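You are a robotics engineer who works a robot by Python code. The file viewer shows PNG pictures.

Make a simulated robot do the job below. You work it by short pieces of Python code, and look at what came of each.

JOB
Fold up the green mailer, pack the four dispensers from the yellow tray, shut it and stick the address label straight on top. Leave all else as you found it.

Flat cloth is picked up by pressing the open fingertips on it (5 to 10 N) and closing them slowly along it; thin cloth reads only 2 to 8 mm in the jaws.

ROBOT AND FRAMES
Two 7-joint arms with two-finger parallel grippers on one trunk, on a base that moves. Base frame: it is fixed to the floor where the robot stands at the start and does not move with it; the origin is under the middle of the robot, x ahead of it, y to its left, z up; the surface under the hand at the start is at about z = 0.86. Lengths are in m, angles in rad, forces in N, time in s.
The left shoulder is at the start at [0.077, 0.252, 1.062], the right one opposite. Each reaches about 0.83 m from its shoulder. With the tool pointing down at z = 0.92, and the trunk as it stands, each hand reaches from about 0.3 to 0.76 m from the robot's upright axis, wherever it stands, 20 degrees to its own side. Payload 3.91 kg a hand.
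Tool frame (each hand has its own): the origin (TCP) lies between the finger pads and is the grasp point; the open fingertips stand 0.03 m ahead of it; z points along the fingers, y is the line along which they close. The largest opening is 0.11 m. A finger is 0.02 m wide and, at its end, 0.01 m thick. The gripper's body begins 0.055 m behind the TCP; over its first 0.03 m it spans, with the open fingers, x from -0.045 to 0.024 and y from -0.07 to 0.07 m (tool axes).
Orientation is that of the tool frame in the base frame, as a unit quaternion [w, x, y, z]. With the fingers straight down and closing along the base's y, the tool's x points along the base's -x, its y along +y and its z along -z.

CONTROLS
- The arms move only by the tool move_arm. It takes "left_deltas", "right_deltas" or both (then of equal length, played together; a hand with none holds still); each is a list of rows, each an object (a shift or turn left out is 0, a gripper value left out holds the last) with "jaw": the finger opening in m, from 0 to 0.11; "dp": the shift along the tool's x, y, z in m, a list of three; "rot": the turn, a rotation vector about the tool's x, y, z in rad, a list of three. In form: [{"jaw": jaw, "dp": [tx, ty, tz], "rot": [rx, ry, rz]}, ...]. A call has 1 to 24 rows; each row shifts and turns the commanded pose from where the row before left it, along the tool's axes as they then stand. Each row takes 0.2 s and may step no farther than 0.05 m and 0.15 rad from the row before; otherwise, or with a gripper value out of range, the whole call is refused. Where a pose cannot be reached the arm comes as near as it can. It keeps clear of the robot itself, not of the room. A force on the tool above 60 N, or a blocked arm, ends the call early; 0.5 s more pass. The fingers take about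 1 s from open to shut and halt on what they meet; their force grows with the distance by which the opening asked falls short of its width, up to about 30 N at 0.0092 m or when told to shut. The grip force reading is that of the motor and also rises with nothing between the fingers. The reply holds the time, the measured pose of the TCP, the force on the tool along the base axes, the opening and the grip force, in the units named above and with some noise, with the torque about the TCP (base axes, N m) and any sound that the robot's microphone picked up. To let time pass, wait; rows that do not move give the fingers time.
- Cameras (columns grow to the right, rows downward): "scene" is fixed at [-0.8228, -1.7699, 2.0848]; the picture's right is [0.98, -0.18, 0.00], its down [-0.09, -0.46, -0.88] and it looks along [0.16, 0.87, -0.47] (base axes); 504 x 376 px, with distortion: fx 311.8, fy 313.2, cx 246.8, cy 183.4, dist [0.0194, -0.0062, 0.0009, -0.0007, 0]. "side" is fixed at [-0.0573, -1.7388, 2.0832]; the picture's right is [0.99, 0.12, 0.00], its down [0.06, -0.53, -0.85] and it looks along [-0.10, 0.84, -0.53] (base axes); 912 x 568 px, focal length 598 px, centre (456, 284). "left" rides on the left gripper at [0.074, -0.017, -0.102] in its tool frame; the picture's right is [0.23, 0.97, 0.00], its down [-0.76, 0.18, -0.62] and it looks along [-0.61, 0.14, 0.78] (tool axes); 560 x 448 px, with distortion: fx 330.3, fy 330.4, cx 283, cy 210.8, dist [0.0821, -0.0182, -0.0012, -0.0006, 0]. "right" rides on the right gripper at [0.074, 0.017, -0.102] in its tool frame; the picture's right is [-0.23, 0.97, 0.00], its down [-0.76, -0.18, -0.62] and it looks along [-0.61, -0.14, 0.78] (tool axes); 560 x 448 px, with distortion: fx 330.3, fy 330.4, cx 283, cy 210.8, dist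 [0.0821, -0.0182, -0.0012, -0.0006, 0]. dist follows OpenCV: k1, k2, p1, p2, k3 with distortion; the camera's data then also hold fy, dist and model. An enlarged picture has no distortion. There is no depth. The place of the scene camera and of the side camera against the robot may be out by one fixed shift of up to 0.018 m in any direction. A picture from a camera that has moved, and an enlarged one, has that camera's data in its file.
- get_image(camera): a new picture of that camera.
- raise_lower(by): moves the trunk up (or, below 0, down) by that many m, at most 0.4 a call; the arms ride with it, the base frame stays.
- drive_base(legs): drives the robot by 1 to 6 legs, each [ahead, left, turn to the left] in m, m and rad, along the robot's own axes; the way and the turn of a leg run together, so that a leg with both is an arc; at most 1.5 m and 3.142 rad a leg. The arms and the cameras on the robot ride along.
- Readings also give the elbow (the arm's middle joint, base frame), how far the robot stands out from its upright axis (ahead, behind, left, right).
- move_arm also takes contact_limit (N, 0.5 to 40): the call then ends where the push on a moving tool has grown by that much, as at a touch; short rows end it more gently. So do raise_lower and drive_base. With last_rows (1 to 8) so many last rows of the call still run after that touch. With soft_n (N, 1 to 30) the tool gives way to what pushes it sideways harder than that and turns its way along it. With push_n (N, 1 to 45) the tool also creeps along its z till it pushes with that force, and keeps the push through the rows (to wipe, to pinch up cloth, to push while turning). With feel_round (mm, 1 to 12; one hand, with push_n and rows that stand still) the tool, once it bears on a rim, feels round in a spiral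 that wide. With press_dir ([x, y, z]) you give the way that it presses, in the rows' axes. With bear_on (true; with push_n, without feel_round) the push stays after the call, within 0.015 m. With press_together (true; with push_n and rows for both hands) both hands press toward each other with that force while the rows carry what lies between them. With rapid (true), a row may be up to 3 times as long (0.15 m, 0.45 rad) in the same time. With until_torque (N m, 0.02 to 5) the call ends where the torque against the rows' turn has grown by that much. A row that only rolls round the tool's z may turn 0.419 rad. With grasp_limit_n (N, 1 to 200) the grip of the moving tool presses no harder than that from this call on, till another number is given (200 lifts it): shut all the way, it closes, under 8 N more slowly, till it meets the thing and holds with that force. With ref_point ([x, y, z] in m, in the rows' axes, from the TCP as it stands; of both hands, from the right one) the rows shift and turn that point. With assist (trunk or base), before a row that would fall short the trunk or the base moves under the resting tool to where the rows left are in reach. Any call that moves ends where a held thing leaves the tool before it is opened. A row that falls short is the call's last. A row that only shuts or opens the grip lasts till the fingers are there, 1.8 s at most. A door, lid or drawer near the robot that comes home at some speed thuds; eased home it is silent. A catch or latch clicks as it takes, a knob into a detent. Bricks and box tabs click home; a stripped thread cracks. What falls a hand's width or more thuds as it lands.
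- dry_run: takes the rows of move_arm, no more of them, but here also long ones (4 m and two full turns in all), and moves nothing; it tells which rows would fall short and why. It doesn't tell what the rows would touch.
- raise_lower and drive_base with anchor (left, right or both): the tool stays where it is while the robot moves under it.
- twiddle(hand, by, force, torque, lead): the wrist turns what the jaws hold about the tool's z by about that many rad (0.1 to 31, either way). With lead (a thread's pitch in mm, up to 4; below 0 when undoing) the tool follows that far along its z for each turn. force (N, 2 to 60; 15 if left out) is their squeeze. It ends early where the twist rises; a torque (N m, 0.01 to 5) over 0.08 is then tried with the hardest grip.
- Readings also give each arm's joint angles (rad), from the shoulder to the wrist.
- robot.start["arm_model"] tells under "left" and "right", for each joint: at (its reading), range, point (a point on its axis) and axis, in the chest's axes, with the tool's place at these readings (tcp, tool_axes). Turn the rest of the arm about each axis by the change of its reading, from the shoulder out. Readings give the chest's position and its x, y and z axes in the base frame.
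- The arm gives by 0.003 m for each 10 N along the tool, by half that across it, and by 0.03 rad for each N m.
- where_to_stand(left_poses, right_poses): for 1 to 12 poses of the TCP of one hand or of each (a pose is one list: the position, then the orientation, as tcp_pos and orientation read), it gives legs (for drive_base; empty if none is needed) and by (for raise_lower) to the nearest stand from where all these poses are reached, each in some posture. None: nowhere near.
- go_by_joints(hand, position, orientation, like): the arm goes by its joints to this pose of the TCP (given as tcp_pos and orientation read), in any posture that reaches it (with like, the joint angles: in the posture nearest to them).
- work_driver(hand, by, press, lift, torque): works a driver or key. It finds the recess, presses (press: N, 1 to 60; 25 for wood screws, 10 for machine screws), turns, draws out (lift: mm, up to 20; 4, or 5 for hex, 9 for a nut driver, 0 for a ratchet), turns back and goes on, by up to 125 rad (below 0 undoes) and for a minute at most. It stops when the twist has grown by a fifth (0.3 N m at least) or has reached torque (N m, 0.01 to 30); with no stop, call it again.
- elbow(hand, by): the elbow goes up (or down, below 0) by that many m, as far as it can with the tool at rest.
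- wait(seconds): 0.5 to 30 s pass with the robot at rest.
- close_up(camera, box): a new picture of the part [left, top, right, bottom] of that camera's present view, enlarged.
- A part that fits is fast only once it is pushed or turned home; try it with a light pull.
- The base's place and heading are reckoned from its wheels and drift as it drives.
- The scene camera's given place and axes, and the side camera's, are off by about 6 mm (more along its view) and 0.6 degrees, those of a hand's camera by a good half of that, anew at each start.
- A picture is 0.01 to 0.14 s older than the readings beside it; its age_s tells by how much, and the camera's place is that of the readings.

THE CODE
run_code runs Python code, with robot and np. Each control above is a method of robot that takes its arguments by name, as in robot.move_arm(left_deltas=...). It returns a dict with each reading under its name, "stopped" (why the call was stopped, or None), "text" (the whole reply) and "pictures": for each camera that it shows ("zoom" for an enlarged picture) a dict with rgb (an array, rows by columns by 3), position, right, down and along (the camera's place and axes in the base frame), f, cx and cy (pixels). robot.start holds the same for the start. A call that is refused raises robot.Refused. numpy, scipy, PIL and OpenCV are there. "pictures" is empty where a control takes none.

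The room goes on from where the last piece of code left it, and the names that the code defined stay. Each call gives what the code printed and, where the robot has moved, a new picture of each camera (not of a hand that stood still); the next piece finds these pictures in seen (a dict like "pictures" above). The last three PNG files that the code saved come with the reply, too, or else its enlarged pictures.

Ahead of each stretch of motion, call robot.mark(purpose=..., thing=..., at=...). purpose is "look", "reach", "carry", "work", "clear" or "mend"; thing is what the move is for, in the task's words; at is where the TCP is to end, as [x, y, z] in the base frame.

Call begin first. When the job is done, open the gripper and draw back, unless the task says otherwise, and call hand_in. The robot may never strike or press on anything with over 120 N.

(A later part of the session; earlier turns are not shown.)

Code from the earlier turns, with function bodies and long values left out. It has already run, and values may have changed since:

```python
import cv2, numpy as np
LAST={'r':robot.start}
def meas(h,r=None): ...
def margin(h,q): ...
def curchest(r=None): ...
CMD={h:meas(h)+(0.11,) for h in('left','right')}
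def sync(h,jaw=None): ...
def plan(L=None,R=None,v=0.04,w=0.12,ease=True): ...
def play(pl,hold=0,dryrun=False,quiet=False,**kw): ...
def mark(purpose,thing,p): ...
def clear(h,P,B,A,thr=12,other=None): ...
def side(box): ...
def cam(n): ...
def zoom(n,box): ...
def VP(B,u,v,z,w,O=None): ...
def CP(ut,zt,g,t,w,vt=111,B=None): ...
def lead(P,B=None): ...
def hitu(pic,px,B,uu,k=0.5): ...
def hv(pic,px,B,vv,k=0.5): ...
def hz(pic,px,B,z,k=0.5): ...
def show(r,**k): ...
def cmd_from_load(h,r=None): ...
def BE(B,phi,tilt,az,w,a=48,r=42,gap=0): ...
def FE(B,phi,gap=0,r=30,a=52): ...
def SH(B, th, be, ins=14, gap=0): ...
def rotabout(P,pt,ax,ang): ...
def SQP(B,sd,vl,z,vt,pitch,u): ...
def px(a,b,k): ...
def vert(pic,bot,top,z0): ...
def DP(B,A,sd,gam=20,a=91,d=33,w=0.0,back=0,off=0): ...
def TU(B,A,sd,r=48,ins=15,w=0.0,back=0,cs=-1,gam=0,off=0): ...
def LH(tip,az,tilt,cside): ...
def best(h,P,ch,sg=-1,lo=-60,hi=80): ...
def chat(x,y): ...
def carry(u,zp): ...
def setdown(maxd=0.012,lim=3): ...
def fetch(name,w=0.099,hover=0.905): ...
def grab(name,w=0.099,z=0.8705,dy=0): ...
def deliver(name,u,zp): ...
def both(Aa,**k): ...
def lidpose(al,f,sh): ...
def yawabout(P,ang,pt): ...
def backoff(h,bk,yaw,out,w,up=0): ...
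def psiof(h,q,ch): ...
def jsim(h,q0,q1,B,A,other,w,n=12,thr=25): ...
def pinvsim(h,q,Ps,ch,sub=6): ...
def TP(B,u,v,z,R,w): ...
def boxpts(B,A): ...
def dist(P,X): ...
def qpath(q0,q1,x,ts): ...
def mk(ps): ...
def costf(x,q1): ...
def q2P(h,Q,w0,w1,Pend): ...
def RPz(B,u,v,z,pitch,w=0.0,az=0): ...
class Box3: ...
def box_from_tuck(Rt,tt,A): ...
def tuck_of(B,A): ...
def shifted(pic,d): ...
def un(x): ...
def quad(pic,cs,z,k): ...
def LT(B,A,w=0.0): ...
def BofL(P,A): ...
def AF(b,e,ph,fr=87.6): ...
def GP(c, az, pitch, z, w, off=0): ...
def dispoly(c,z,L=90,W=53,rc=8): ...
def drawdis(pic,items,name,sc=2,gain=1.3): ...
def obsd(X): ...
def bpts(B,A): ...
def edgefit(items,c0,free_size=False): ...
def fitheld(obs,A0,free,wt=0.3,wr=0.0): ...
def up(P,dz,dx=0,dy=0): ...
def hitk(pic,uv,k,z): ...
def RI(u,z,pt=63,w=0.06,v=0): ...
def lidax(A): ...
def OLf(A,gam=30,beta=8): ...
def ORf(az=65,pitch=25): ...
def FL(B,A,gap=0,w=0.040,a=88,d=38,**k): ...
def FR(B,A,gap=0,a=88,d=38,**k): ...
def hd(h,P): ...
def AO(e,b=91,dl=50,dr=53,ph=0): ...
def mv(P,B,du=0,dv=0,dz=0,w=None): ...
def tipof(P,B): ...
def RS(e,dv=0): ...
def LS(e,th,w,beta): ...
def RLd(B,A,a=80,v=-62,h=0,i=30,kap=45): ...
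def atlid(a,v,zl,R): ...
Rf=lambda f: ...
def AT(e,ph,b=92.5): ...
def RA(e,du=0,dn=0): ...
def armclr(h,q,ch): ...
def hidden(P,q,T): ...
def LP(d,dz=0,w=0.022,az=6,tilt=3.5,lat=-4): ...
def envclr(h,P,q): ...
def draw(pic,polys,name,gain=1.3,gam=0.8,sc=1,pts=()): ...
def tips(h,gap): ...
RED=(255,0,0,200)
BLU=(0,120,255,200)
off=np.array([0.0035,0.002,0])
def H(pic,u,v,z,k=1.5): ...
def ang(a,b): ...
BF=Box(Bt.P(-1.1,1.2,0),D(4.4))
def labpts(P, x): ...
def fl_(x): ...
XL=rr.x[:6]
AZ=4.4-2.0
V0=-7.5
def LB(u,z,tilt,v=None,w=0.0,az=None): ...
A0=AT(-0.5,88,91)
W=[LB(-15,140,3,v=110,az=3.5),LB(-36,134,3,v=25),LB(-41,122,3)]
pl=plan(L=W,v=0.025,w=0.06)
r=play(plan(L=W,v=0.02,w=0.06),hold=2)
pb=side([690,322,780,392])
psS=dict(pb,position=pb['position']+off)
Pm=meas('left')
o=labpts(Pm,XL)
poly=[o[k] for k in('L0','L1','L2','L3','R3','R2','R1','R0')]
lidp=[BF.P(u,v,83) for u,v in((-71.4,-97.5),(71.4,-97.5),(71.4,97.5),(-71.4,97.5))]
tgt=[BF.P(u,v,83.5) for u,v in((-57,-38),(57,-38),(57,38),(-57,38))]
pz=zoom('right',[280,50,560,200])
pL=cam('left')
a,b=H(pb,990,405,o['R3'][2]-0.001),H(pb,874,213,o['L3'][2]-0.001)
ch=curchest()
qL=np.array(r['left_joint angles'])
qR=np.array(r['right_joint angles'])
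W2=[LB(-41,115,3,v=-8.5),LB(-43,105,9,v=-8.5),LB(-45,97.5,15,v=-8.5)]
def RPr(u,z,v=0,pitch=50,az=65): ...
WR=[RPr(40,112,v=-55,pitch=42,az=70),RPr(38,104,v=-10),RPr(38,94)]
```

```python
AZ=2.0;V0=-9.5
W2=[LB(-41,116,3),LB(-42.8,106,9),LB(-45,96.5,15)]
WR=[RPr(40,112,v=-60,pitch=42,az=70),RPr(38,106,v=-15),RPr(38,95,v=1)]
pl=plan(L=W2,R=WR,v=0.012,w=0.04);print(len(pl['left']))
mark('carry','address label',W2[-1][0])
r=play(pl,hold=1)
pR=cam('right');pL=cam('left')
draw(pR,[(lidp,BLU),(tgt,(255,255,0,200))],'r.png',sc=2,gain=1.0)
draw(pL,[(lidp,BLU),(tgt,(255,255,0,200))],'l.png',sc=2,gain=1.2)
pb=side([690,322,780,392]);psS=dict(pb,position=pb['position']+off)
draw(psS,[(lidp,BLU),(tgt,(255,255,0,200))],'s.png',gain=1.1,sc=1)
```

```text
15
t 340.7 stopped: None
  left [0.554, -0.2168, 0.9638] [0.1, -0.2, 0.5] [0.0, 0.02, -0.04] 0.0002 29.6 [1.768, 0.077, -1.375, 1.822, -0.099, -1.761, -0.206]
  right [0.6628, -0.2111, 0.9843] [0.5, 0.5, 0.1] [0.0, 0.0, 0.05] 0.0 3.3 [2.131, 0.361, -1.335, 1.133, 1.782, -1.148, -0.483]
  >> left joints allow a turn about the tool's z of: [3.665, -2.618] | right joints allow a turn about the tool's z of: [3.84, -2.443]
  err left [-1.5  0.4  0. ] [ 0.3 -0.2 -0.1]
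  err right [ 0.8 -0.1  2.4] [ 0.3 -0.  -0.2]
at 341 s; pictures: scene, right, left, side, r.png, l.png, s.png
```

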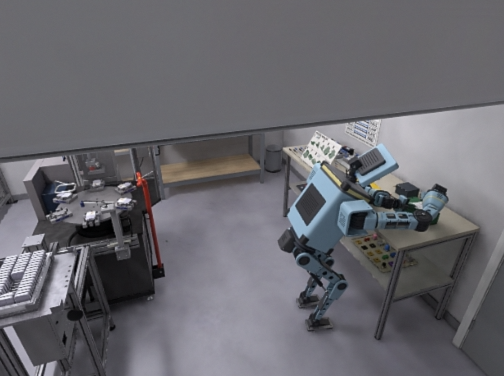

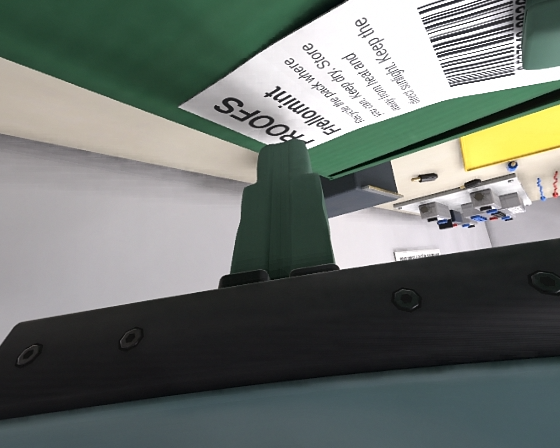

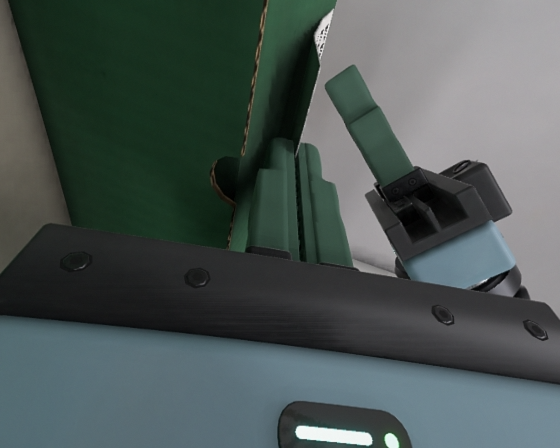

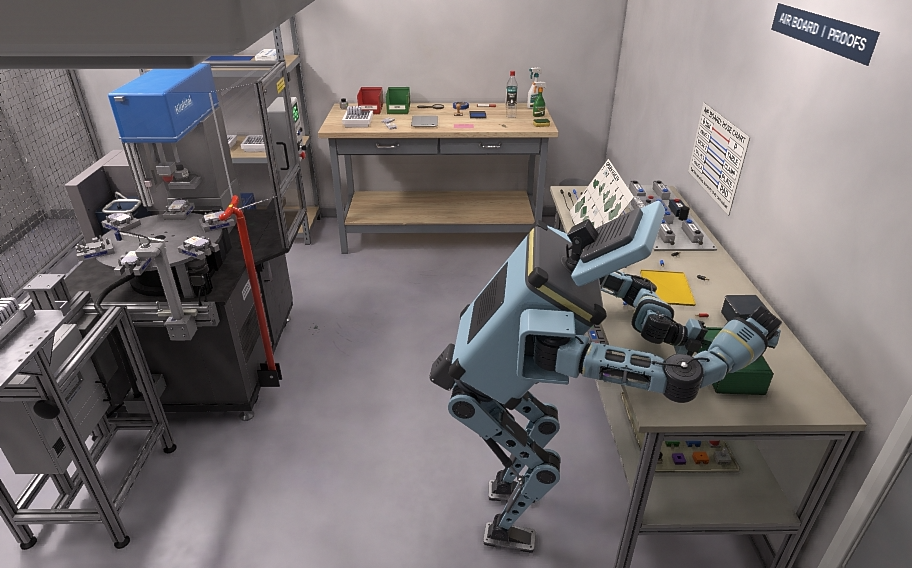

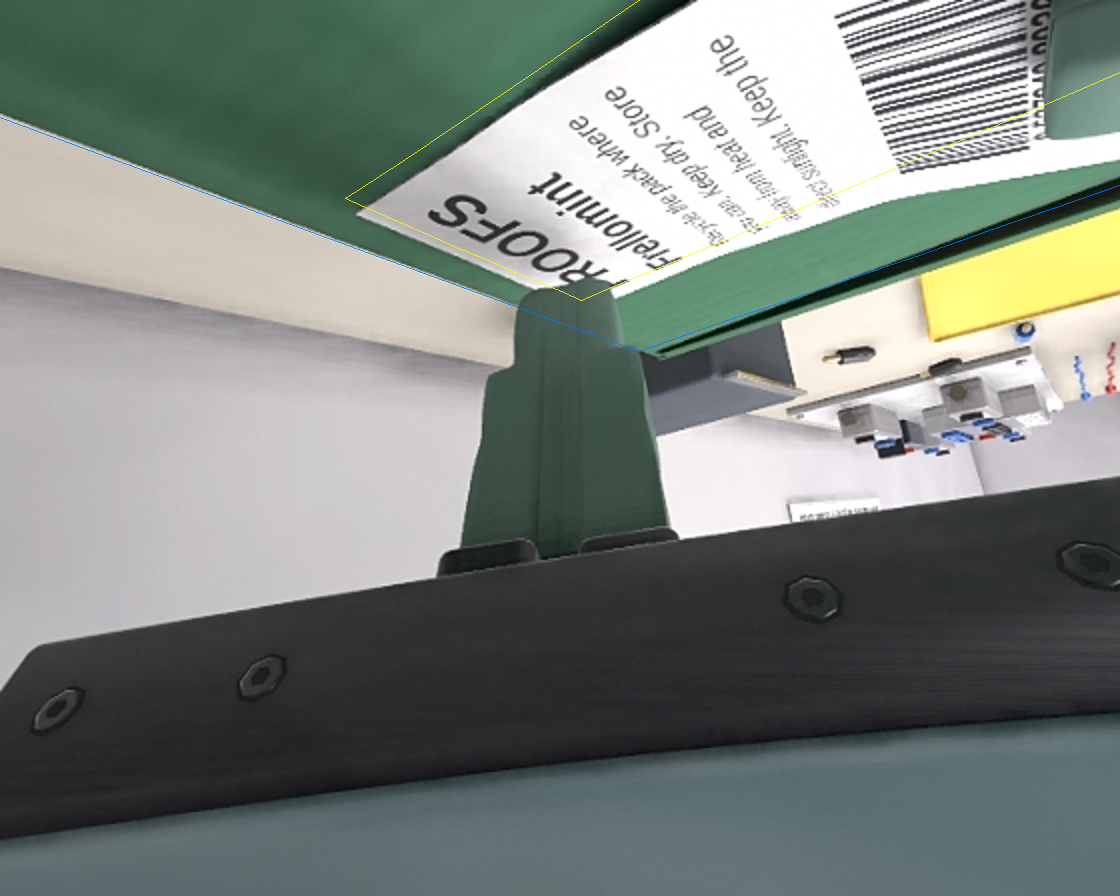

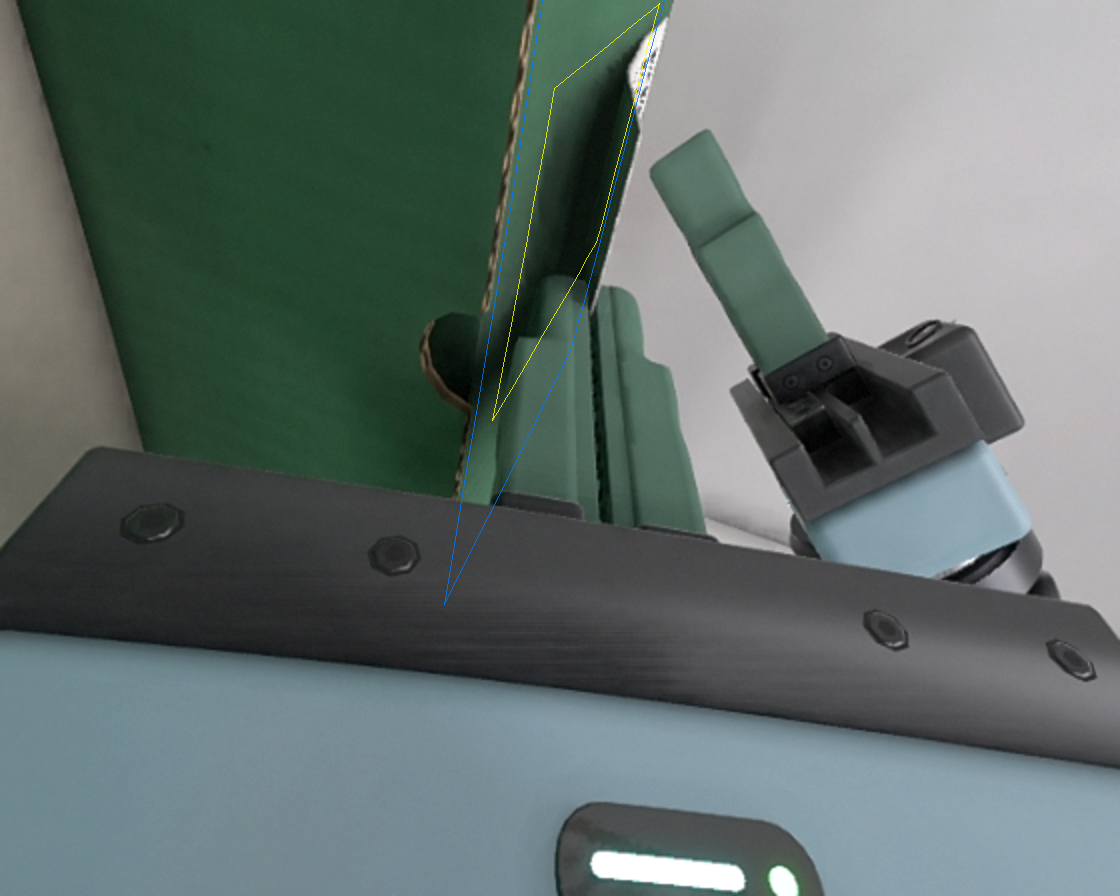

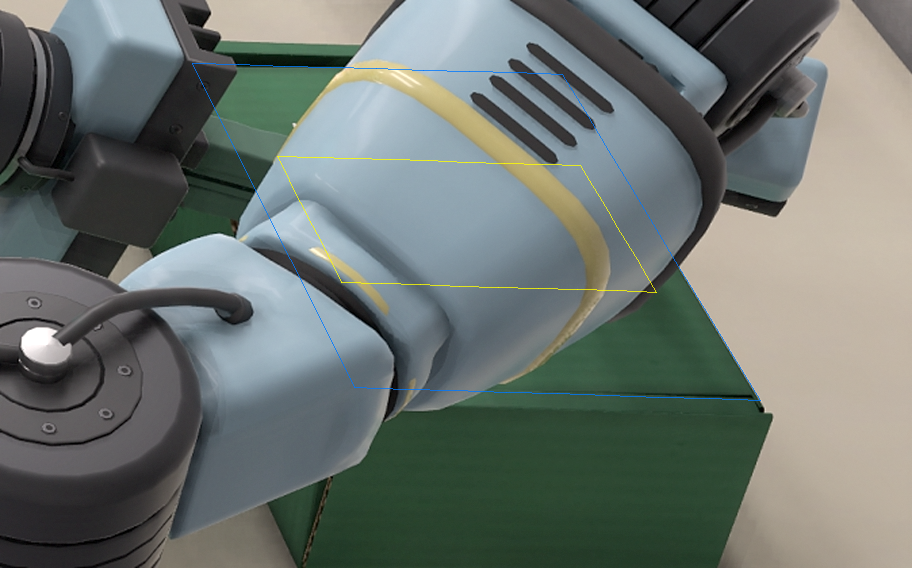

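```python
Pp=RPr(38,77,v=1)
mark('work','address label: press on',RPr(38,85,v=1)[0])
r=play(plan(R=[Pp],v=0.004),hold=1,contact_limit=7)
print('tip',BF.inv(meas('right')[0]+meas('right')[1]@np.array([0.008,0,0.029])).round(1))
pR=cam('right');pL=cam('left')
draw(pR,[(lidp,BLU),(tgt,(255,255,0,200))],'r.png',sc=2,gain=1.0)
```

```text
t 342.4 stopped: stopped in row 6 (right hand): the force on the tool changed by as much as was asked; the commanded pose now lies on the row's line, as far along as the tool got
  left [0.5541, -0.2163, 0.9641] [0.5, 0.0, -0.6] [-0.06, -0.03, -0.01] 0.0002 30.2 [1.768, 0.079, -1.374, 1.826, -0.099, -1.759, -0.204]
  right [0.6625, -0.2124, 0.9743] [-0.6, 0.6, 1.4] [0.01, -0.01, 0.01] 0.0 4.0 [2.112, 0.365, -1.332, 1.141, 1.768, -1.138, -0.485]
  >> right joints allow a turn about the tool's z of: [3.491, -2.443] | stopped in row 6 (right hand): the force on the tool changed by as much as was asked; the commanded pose now lies on the row's line, as far along as the tool got
  err right [ 0.5 -1.4 10.4] [ 0.4 -0.1 -0.3]
tip [38.5 -0.2 87.5]
at 342 s; pictures: scene, right, side, r.png
```

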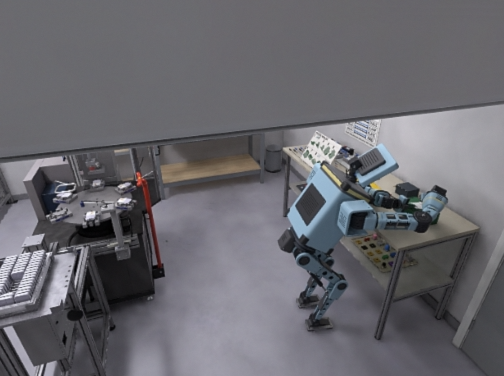

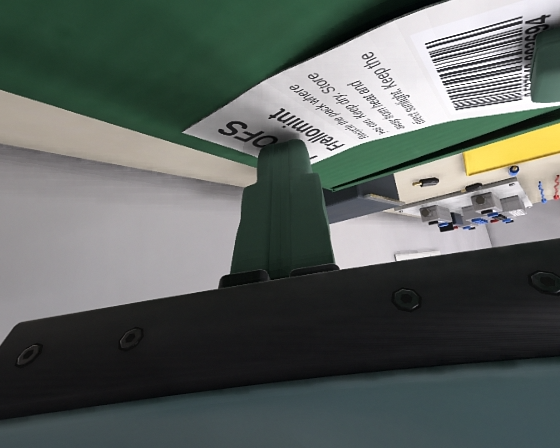

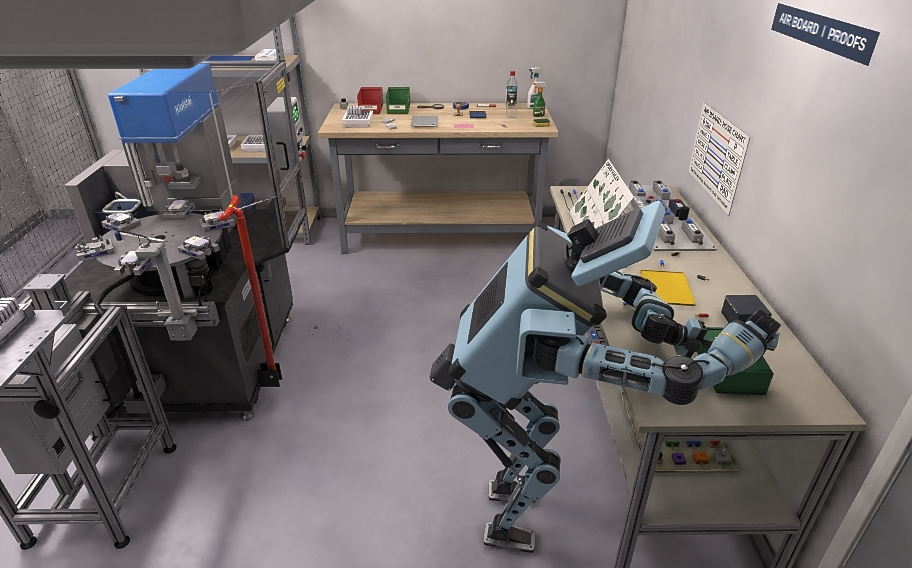

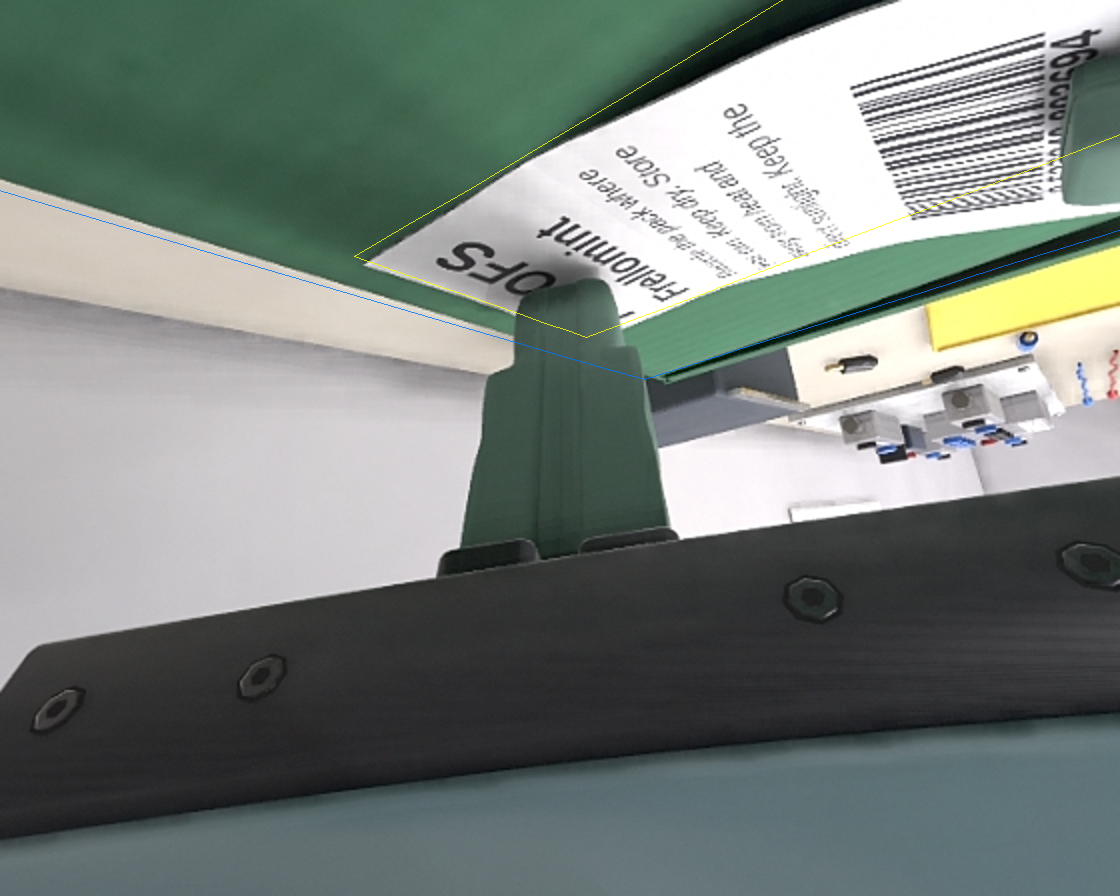

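```python
Rr=CMD['right'][1]
r=robot.move_arm(right_deltas=[{'jaw':0.0}]*6,push_n=8,press_dir=list(Rr.T@np.array([0,0,-1.])),bear_on=True);LAST['r']=r;sync('right');show(r)
print('tip',BF.inv(meas('right')[0]+meas('right')[1]@np.array([0.008,0,0.029])).round(1))
if not r['stopped'] and r['right_wrist_force'][2]>4:
    P=CMD['left'];p,R=P[0],P[1]
    L1=(p+R[:,1]*0.003,R,0.008)
    L2=(L1[0]-R[:,2]*0.012-np.array([0,0,0.002]),R,0.008);L3=(L1[0]-R[:,2]*0.03,R,0.008)
    mark('clear','address label',L3[0])
    r=play({'left':[L1,L1]},quiet=True)
    r=play(plan(L=[L2,L3],v=0.01))
pR=cam('right');pL=cam('left')
draw(pR,[(lidp,BLU),(tgt,(255,255,0,200))],'r.png',sc=2,gain=1.0)
draw(pL,[(lidp,BLU),(tgt,(255,255,0,200))],'l.png',sc=2,gain=1.2)
```

```text
t 343.8 stopped: None
  left [0.5541, -0.2163, 0.9642] [1.3, 0.3, -0.6] [-0.08, -0.01, -0.01] 0.0002 30.5 [1.768, 0.079, -1.374, 1.824, -0.099, -1.759, -0.204]
  right [0.6623, -0.2122, 0.9741] [0.9, -1.1, 7.7] [0.02, -0.08, 0.0] 0.0 4.0 [2.108, 0.367, -1.328, 1.147, 1.765, -1.131, -0.485]
  >> right joints allow a turn about the tool's z of: [3.491, -2.443]
tip [38.4  0.1 87.4]
t 345.8 stopped: None
  left [0.5274, -0.2183, 0.974] [0.1, -0.1, -1.0] [0.0, -0.02, 0.01] 0.0082 0.1 [1.766, 0.065, -1.37, 1.908, -0.106, -1.855, -0.22]
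  right [0.6623, -0.2122, 0.974] [1.0, -0.6, 7.4] [0.07, -0.05, 0.01] 0.0 4.3 [2.107, 0.368, -1.328, 1.147, 1.765, -1.131, -0.485]
  >> left joints allow a turn about the tool's z of: [3.84, -2.618]
  err left [ 0.1 -0.1 -0.4] [ 0.1 -0.2 -0.1]
at 346 s; pictures: scene, left, side, r.png, l.png
```

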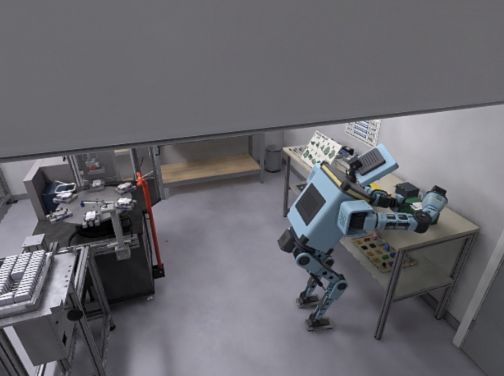

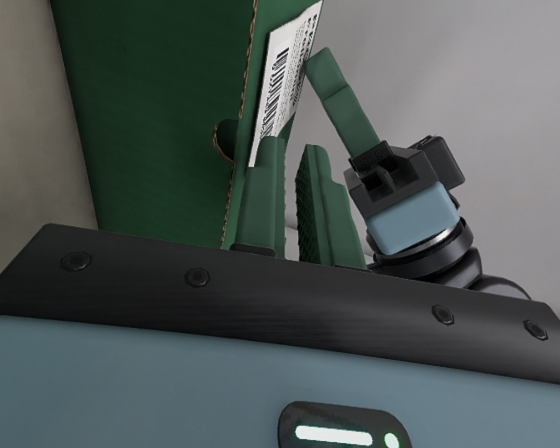

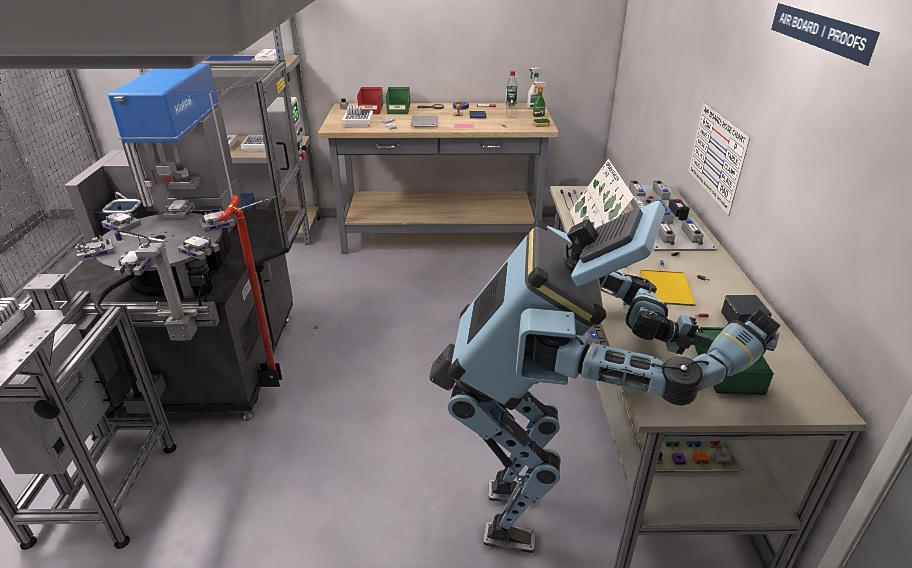

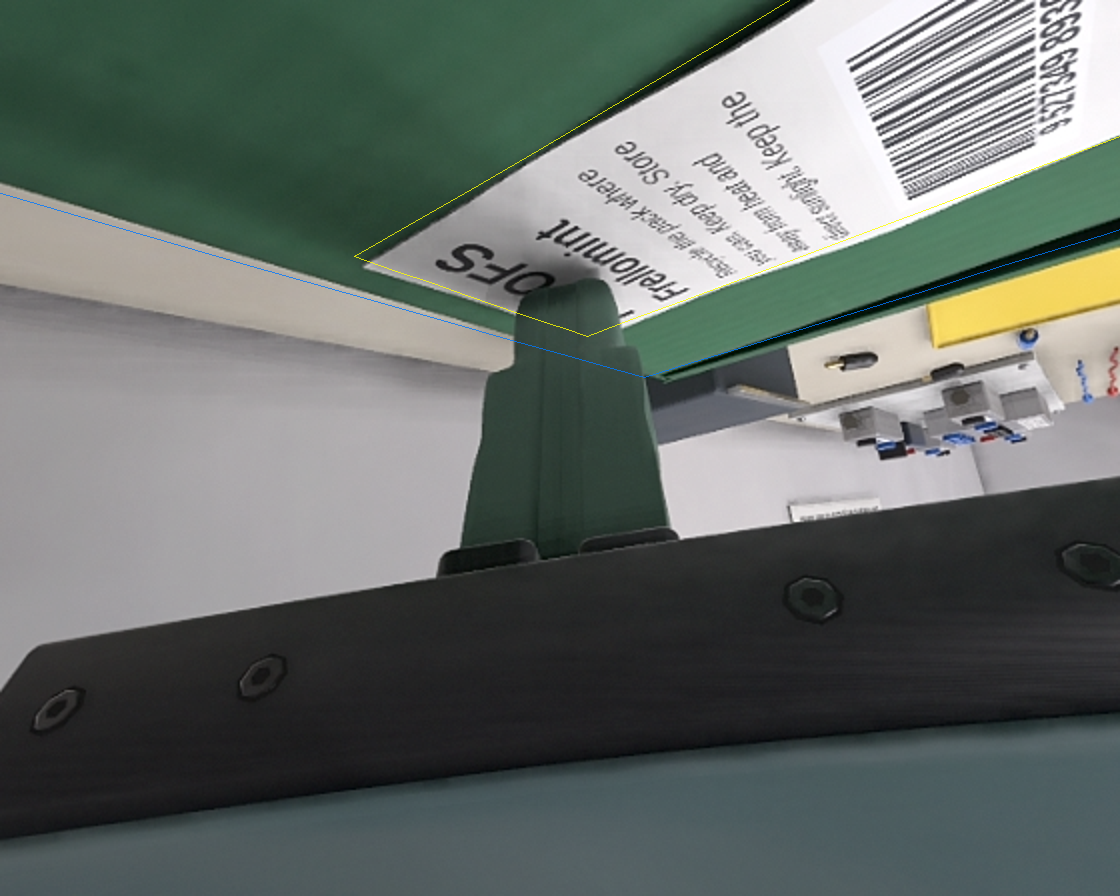

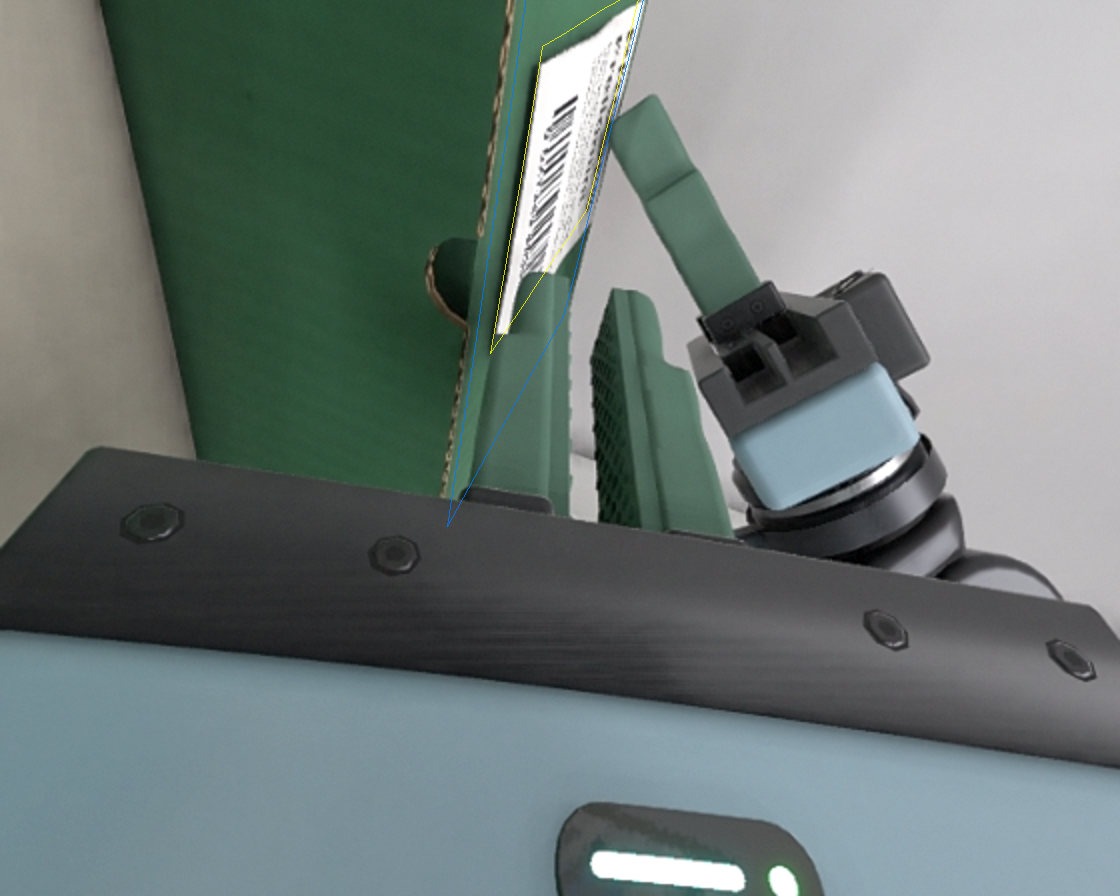

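```python
ch=curchest();qL=np.array(r['left_joint angles'])
WL=[LB(-78,125,15,v=25,w=0.03,az=0),LB(-85,165,18,v=130,w=0.06,az=-10),LB(-90,185,20,v=190,w=0.08,az=-18)]
for P,q in zip(WL,pinvsim('left',qL,WL,ch)): print(q.round(2),envclr('left',P,q),clear('left',P,BF,A0,thr=20,other=RPr(0,88)))
print(CMD['right'][0],meas('right')[0])
WR=[RPr(36,97,v=1),RPr(8,98,v=1),RPr(1,90,v=1)]
pl=plan(L=WL,R=WR,v=0.025,w=0.08);print(len(pl['left']))
print([np.round(tipof(P,BF)).tolist() for P in pl['right']])
print(play(pl,dryrun=True))
```

```text
[ 1.78  0.17 -1.32  2.04 -0.05 -1.86 -0.26] {'redplug': 167, 'blue': 18, 'tray': 26, 'hold': 210, 'table': 43} f-/front 17, hands 25
[ 1.77  0.57 -1.09  2.36  0.28 -1.67 -0.4 ] {'redplug': 183, 'blue': 56, 'tray': 56, 'hold': 168, 'table': 61} 
[ 1.75  0.86 -0.91  2.44  0.59 -1.4  -0.53] {'redplug': 154, 'blue': 111, 'tray': 112, 'hold': 171, 'table': 81} 
[ 0.6623 -0.2122  0.9741] [ 0.6623 -0.2122  0.974 ]
10
[[41.0, 7.0, 96.0], [39.0, 7.0, 101.0], [35.0, 7.0, 102.0], [29.0, 7.0, 102.0], [21.0, 7.0, 102.0], [15.0, 7.0, 102.0], [10.0, 7.0, 102.0], [7.0, 7.0, 100.0], [5.0, 7.0, 96.0], [4.0, 7.0, 94.0]]
every row is in reach
at 346 s; pictures: scene, side
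```

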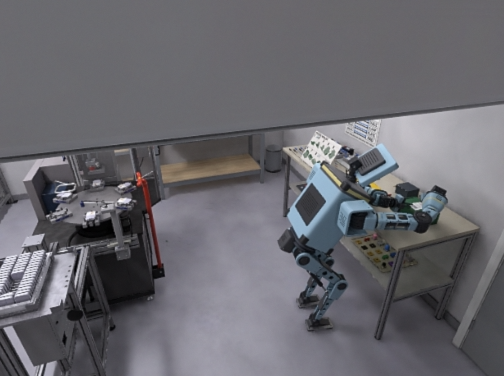

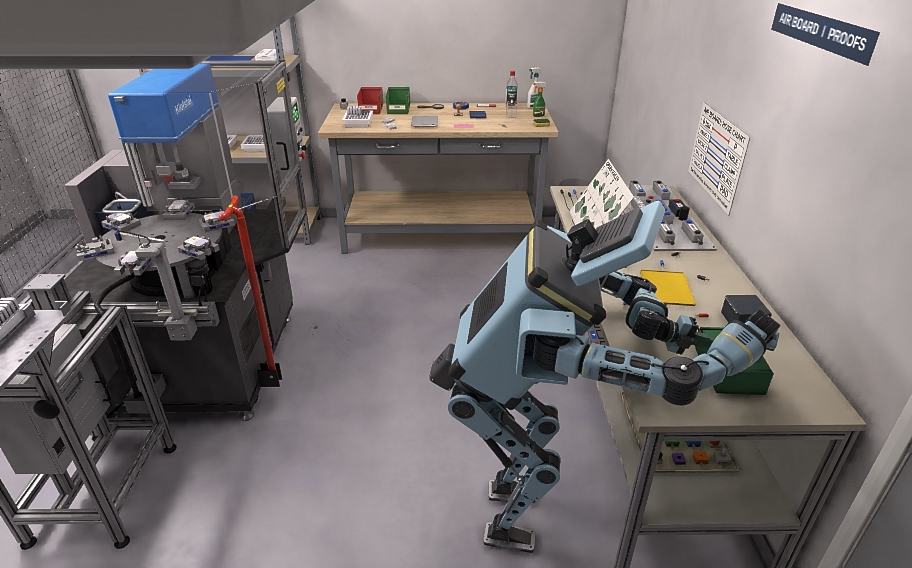

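```python
WL=[LB(-78,128,15,v=25,w=0.03,az=0),LB(-70,165,18,v=120,w=0.06,az=-9),LB(-55,185,20,v=180,w=0.08,az=-16)]
WR=[RPr(37,101,v=1),RPr(8,102,v=1),RPr(1,92.5,v=1)]
pl=plan(L=WL,R=WR,v=0.025,w=0.08)
def rtip(): 
    p,R=meas('right');return BF.inv(p+R@np.array([0.008,0,0.029])).round(1)
def press(n=8,rows=7):
    Rr=meas('right')[1]
    r=robot.move_arm(right_deltas=[{'jaw':0.0}]*rows,push_n=n,press_dir=list(Rr.T@np.array([0,0,-1.])));LAST['r']=r;sync('right');show(r);print('tip',rtip());return r
mark('work','address label: press on',RPr(0,87,v=1)[0])
r=play(pl);sync('right');print('tip',rtip())
r=press()
pR=cam('right');pL=cam('left')
draw(pR,[(lidp,BLU),(tgt,(255,255,0,200))],'r.png',sc=2,gain=1.0)
draw(pL,[(lidp,BLU),(tgt,(255,255,0,200))],'l.png',sc=2,gain=1.2)
```

```text
t 348.2 stopped: None
  left [0.5328, -0.0197, 1.0564] [0.0, 0.5, 0.2] [0.05, 0.0, -0.01] 0.0795 0.1 [1.772, 0.792, -0.949, 2.32, 0.536, -1.391, -0.55]
  right [0.626, -0.2124, 0.9749] [0.0, 0.1, -0.4] [-0.01, 0.02, 0.0] 0.0 3.9 [2.098, 0.454, -1.333, 1.356, 1.719, -1.126, -0.346]
  >> left joints allow a turn about the tool's z of: [3.316, -3.84] | right joints allow a turn about the tool's z of: [3.84, -2.618]
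  err left [-0.1  0.5  1.6] [ 0.3 -0.3  0.2]
  err right [ 0.9  1.5 -4.5] [-0.3  0.3 -0.2]
tip [ 1.9  2.3 88. ]
t 349.7 stopped: None
  left [0.5323, -0.0199, 1.0563] [0.0, 0.3, 0.9] [-0.01, 0.0, -0.03] 0.0795 0.0 [1.772, 0.791, -0.951, 2.32, 0.534, -1.393, -0.548]
  right [0.6254, -0.2139, 0.9735] [1.0, -0.1, 8.3] [0.09, -0.11, -0.04] 0.0 3.1 [2.091, 0.457, -1.33, 1.363, 1.712, -1.115, -0.347]
  >> right joints allow a turn about the tool's z of: [3.316, -2.618]
tip [ 1.4  1.  86.7]
at 350 s; pictures: scene, right, left, side, r.png, l.png
```

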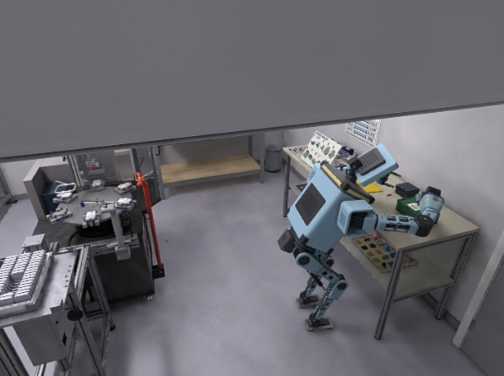

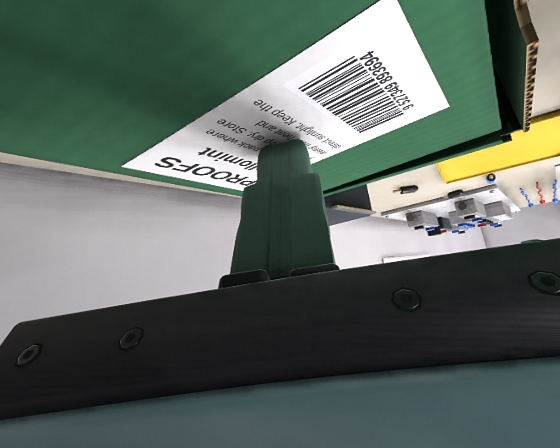

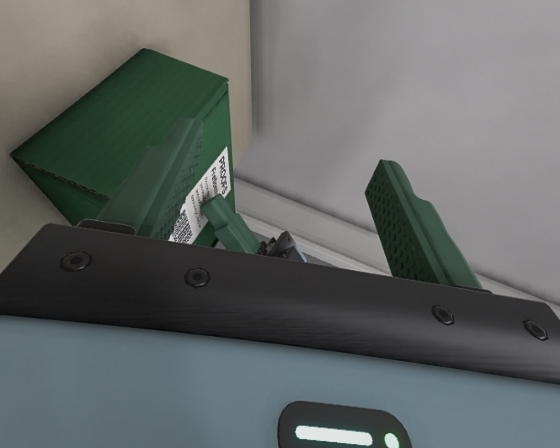

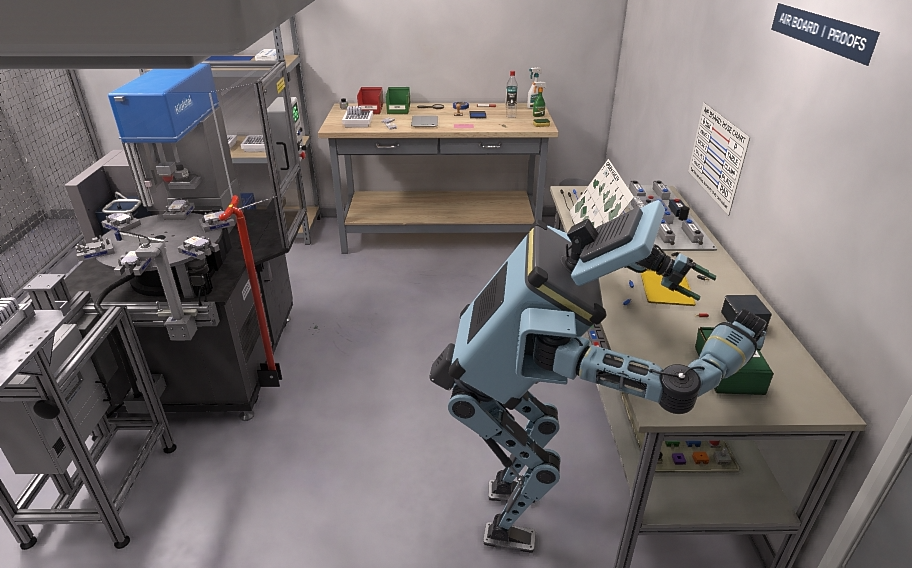

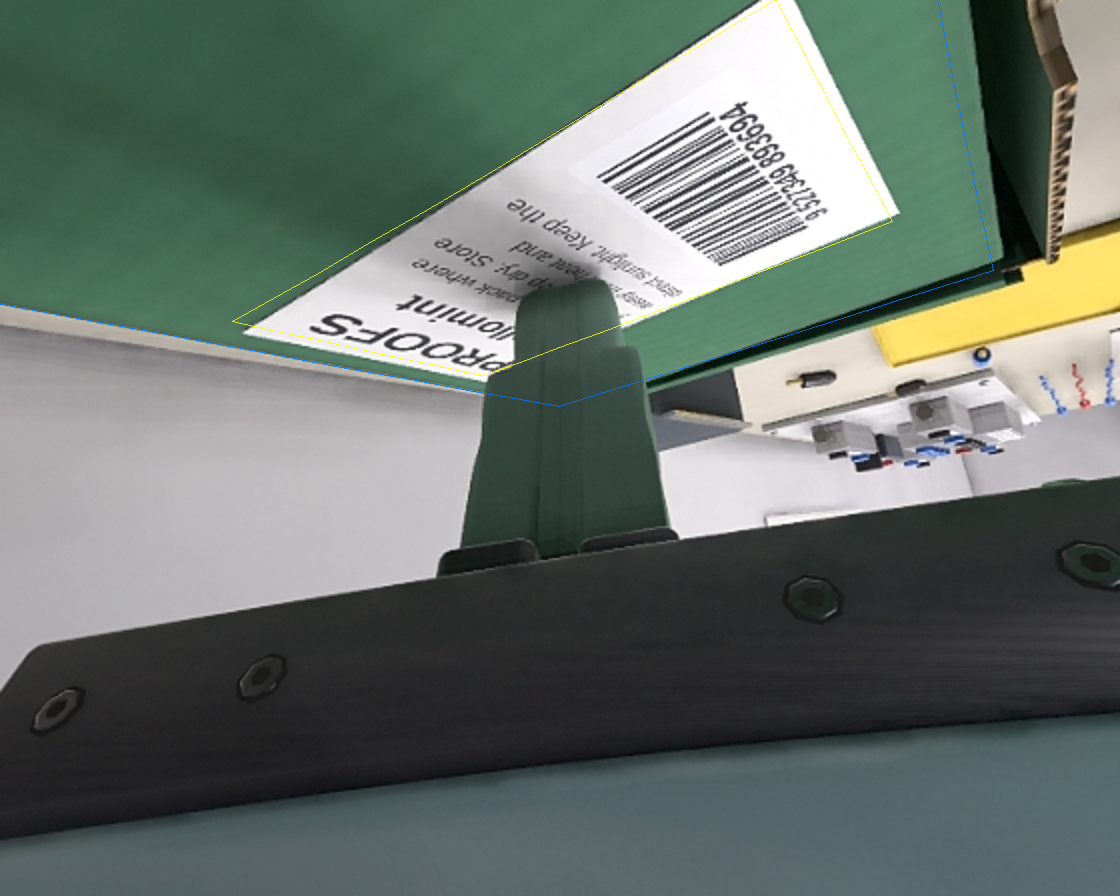

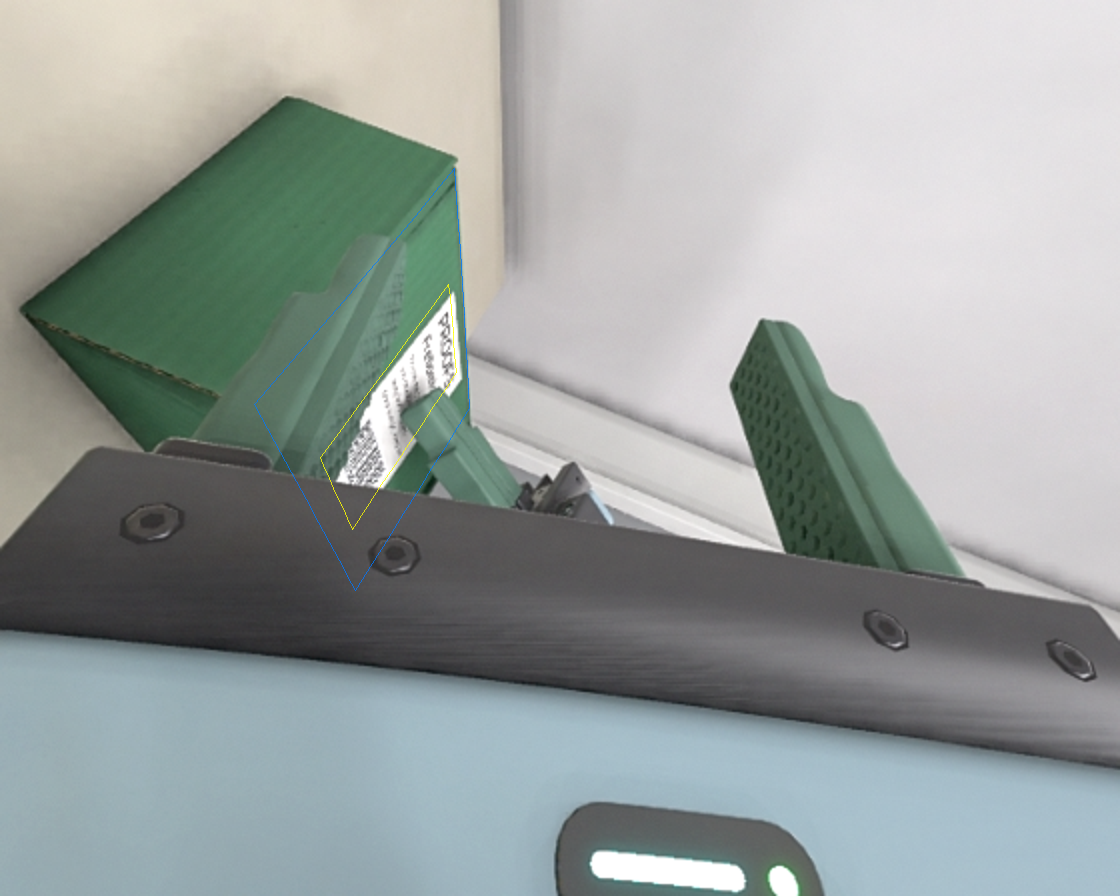

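```python
WR=[RPr(0,100,v=1),RPr(-31,101,v=1),RPr(-38,91,v=1)]
mark('work','address label: press on',RPr(-38,86,v=1)[0])
r=play(plan(R=WR,v=0.01,w=0.08));sync('right');print('tip',rtip())
r=press()
pR=cam('right')
draw(pR,[(lidp,BLU),(tgt,(255,255,0,200))],'r.png',sc=2,gain=1.0)
```

```text
t 351.5 stopped: None
  left [0.5328, -0.0198, 1.0561] [0.5, 0.2, -0.7] [-0.04, 0.01, -0.03] 0.0795 0.1 [1.772, 0.791, -0.951, 2.32, 0.534, -1.393, -0.548]
  right [0.5847, -0.2159, 0.972] [0.7, 0.6, -0.3] [0.01, -0.02, -0.02] 0.0 3.2 [2.08, 0.538, -1.326, 1.559, 1.669, -1.115, -0.227]
  >> right joints allow a turn about the tool's z of: [3.316, -2.618]
  err right [-1.5  1.  -5.9] [-0.6  0.2  0.2]
tip [-39.6   1.8  85. ]
t 353.1 stopped: None
  left [0.5323, -0.0199, 1.0564] [-1.1, -0.6, 0.9] [-0.01, 0.01, 0.0] 0.0795 0.1 [1.772, 0.791, -0.951, 2.32, 0.534, -1.393, -0.548]
  right [0.5846, -0.2162, 0.9717] [-0.2, -0.7, 7.5] [0.11, -0.06, 0.01] 0.0 4.0 [2.075, 0.541, -1.323, 1.564, 1.665, -1.108, -0.229]
  >> right joints allow a turn about the tool's z of: [3.84, -2.618]
tip [-39.5   1.7  84.8]
at 353 s; pictures: scene, right, side, r.png
```

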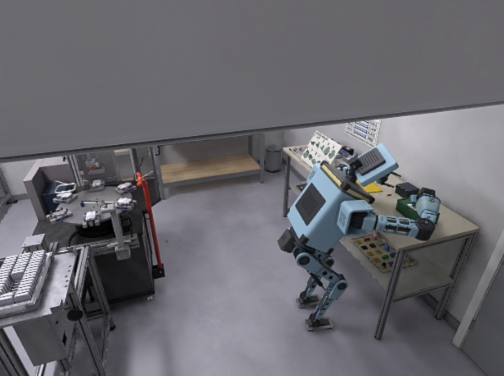

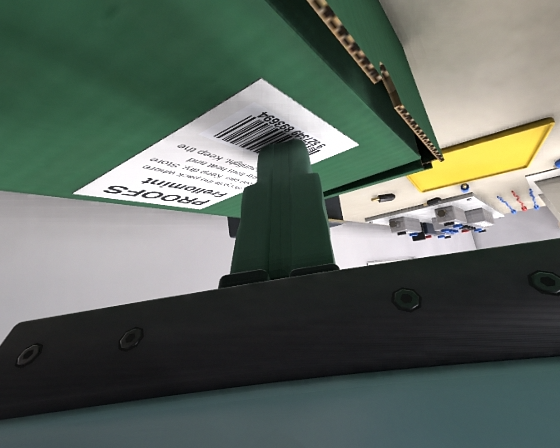

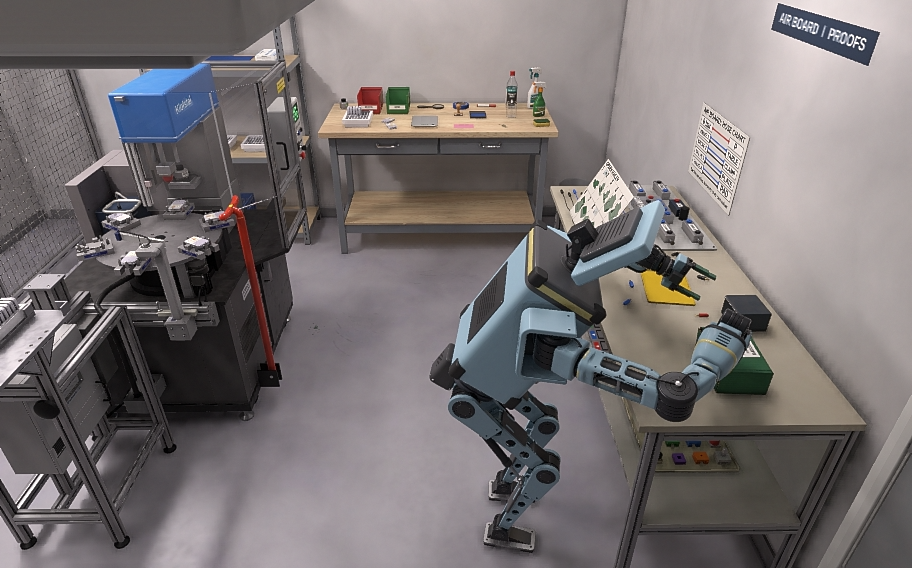

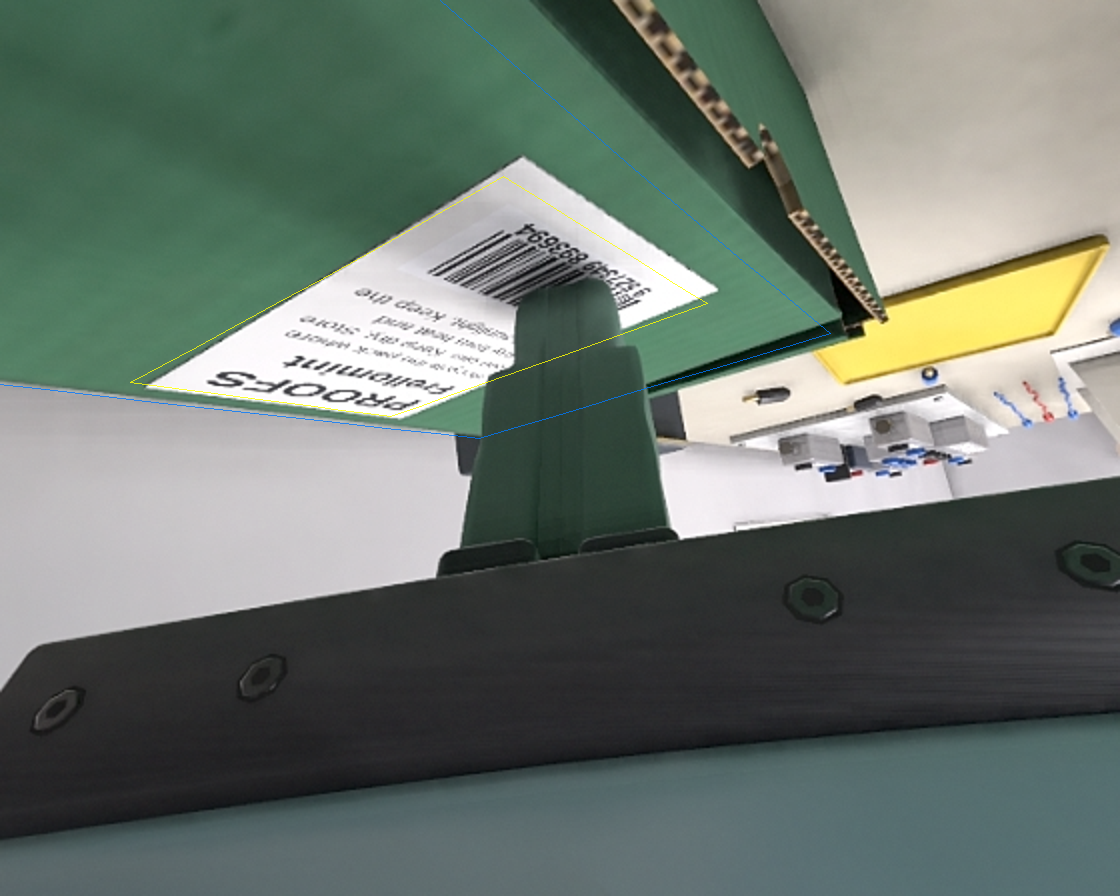

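```python
ch=curchest();qR=np.array(r['right_joint angles'])
T=[BF.P(u,v,84) for u,v in ((-57,-38),(57,-38),(-57,38),(57,38),(-72,-97),(72,-97))]
for u,v,z,pitch,az in ((-100,-150,130,45,55),(-120,-170,130,50,50),(-110,-200,120,45,50),(-130,-190,120,55,45),(-80,-220,110,40,55),(-140,-150,130,55,50)):
    P=RPz(BF,u,v,z,pitch,0.08,az);q=pinvsim('right',qR,[P],ch,sub=20)[-1]
    print((u,v,z,pitch,az),q.round(2),round(margin('right',q),2),hidden(P,q,T),clear('right',P,BF,A0,thr=70),armclr('right',q,ch))
```

```text
(-100, -150, 130, 45, 55) [ 2.04  1.05 -1.21  1.91  1.77 -1.08 -0.2 ] 0.6 [-43.   4. -25.   5. -20.  43.]  (array([ 0.245, -0.697,  1.058]), array([ 0.461, -0.494,  1.145]), 268)
(-120, -170, 130, 50, 50) [ 2.1   1.11 -1.24  1.98  1.73 -1.16 -0.07] 0.53 [-25.  17. -35.  18. -13.  51.]  (array([ 0.231, -0.706,  1.068]), array([ 0.44 , -0.497,  1.158]), 280)
(-110, -200, 120, 45, 50) [ 2.01  1.19 -1.21  1.95  1.78 -1.05 -0.22] 0.57 [-25.  29.   0.  26. -34.  34.]  (array([ 0.207, -0.719,  1.057]), array([ 0.444, -0.538,  1.135]), 277)
(-130, -190, 120, 55, 45) [ 2.14  1.13 -1.28  2.01  1.68 -1.23  0.03] 0.5 [-18.  26. -32.  24. -14.  51.]  (array([ 0.224, -0.71 ,  1.074]), array([ 0.432, -0.498,  1.16 ]), 284)
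(-80, -220, 110, 40, 55) [ 1.91  1.16 -1.15  1.77  1.93 -1.02 -0.52] 0.74 [  2.  27.  29.  53. -14.  22.]  (array([ 0.214, -0.715,  1.041]), array([ 0.48 , -0.574,  1.111]), 271)
(-140, -150, 130, 55, 50) [ 2.16  1.06 -1.27  2.04  1.71 -1.25  0.05] 0.48 [ -5.  39. -30.  24.  -8.  79.]  (array([ 0.244, -0.697,  1.078]), array([ 0.427, -0.466,  1.17 ]), 282)
at 353 s; pictures: none, as the robot has not moved
```

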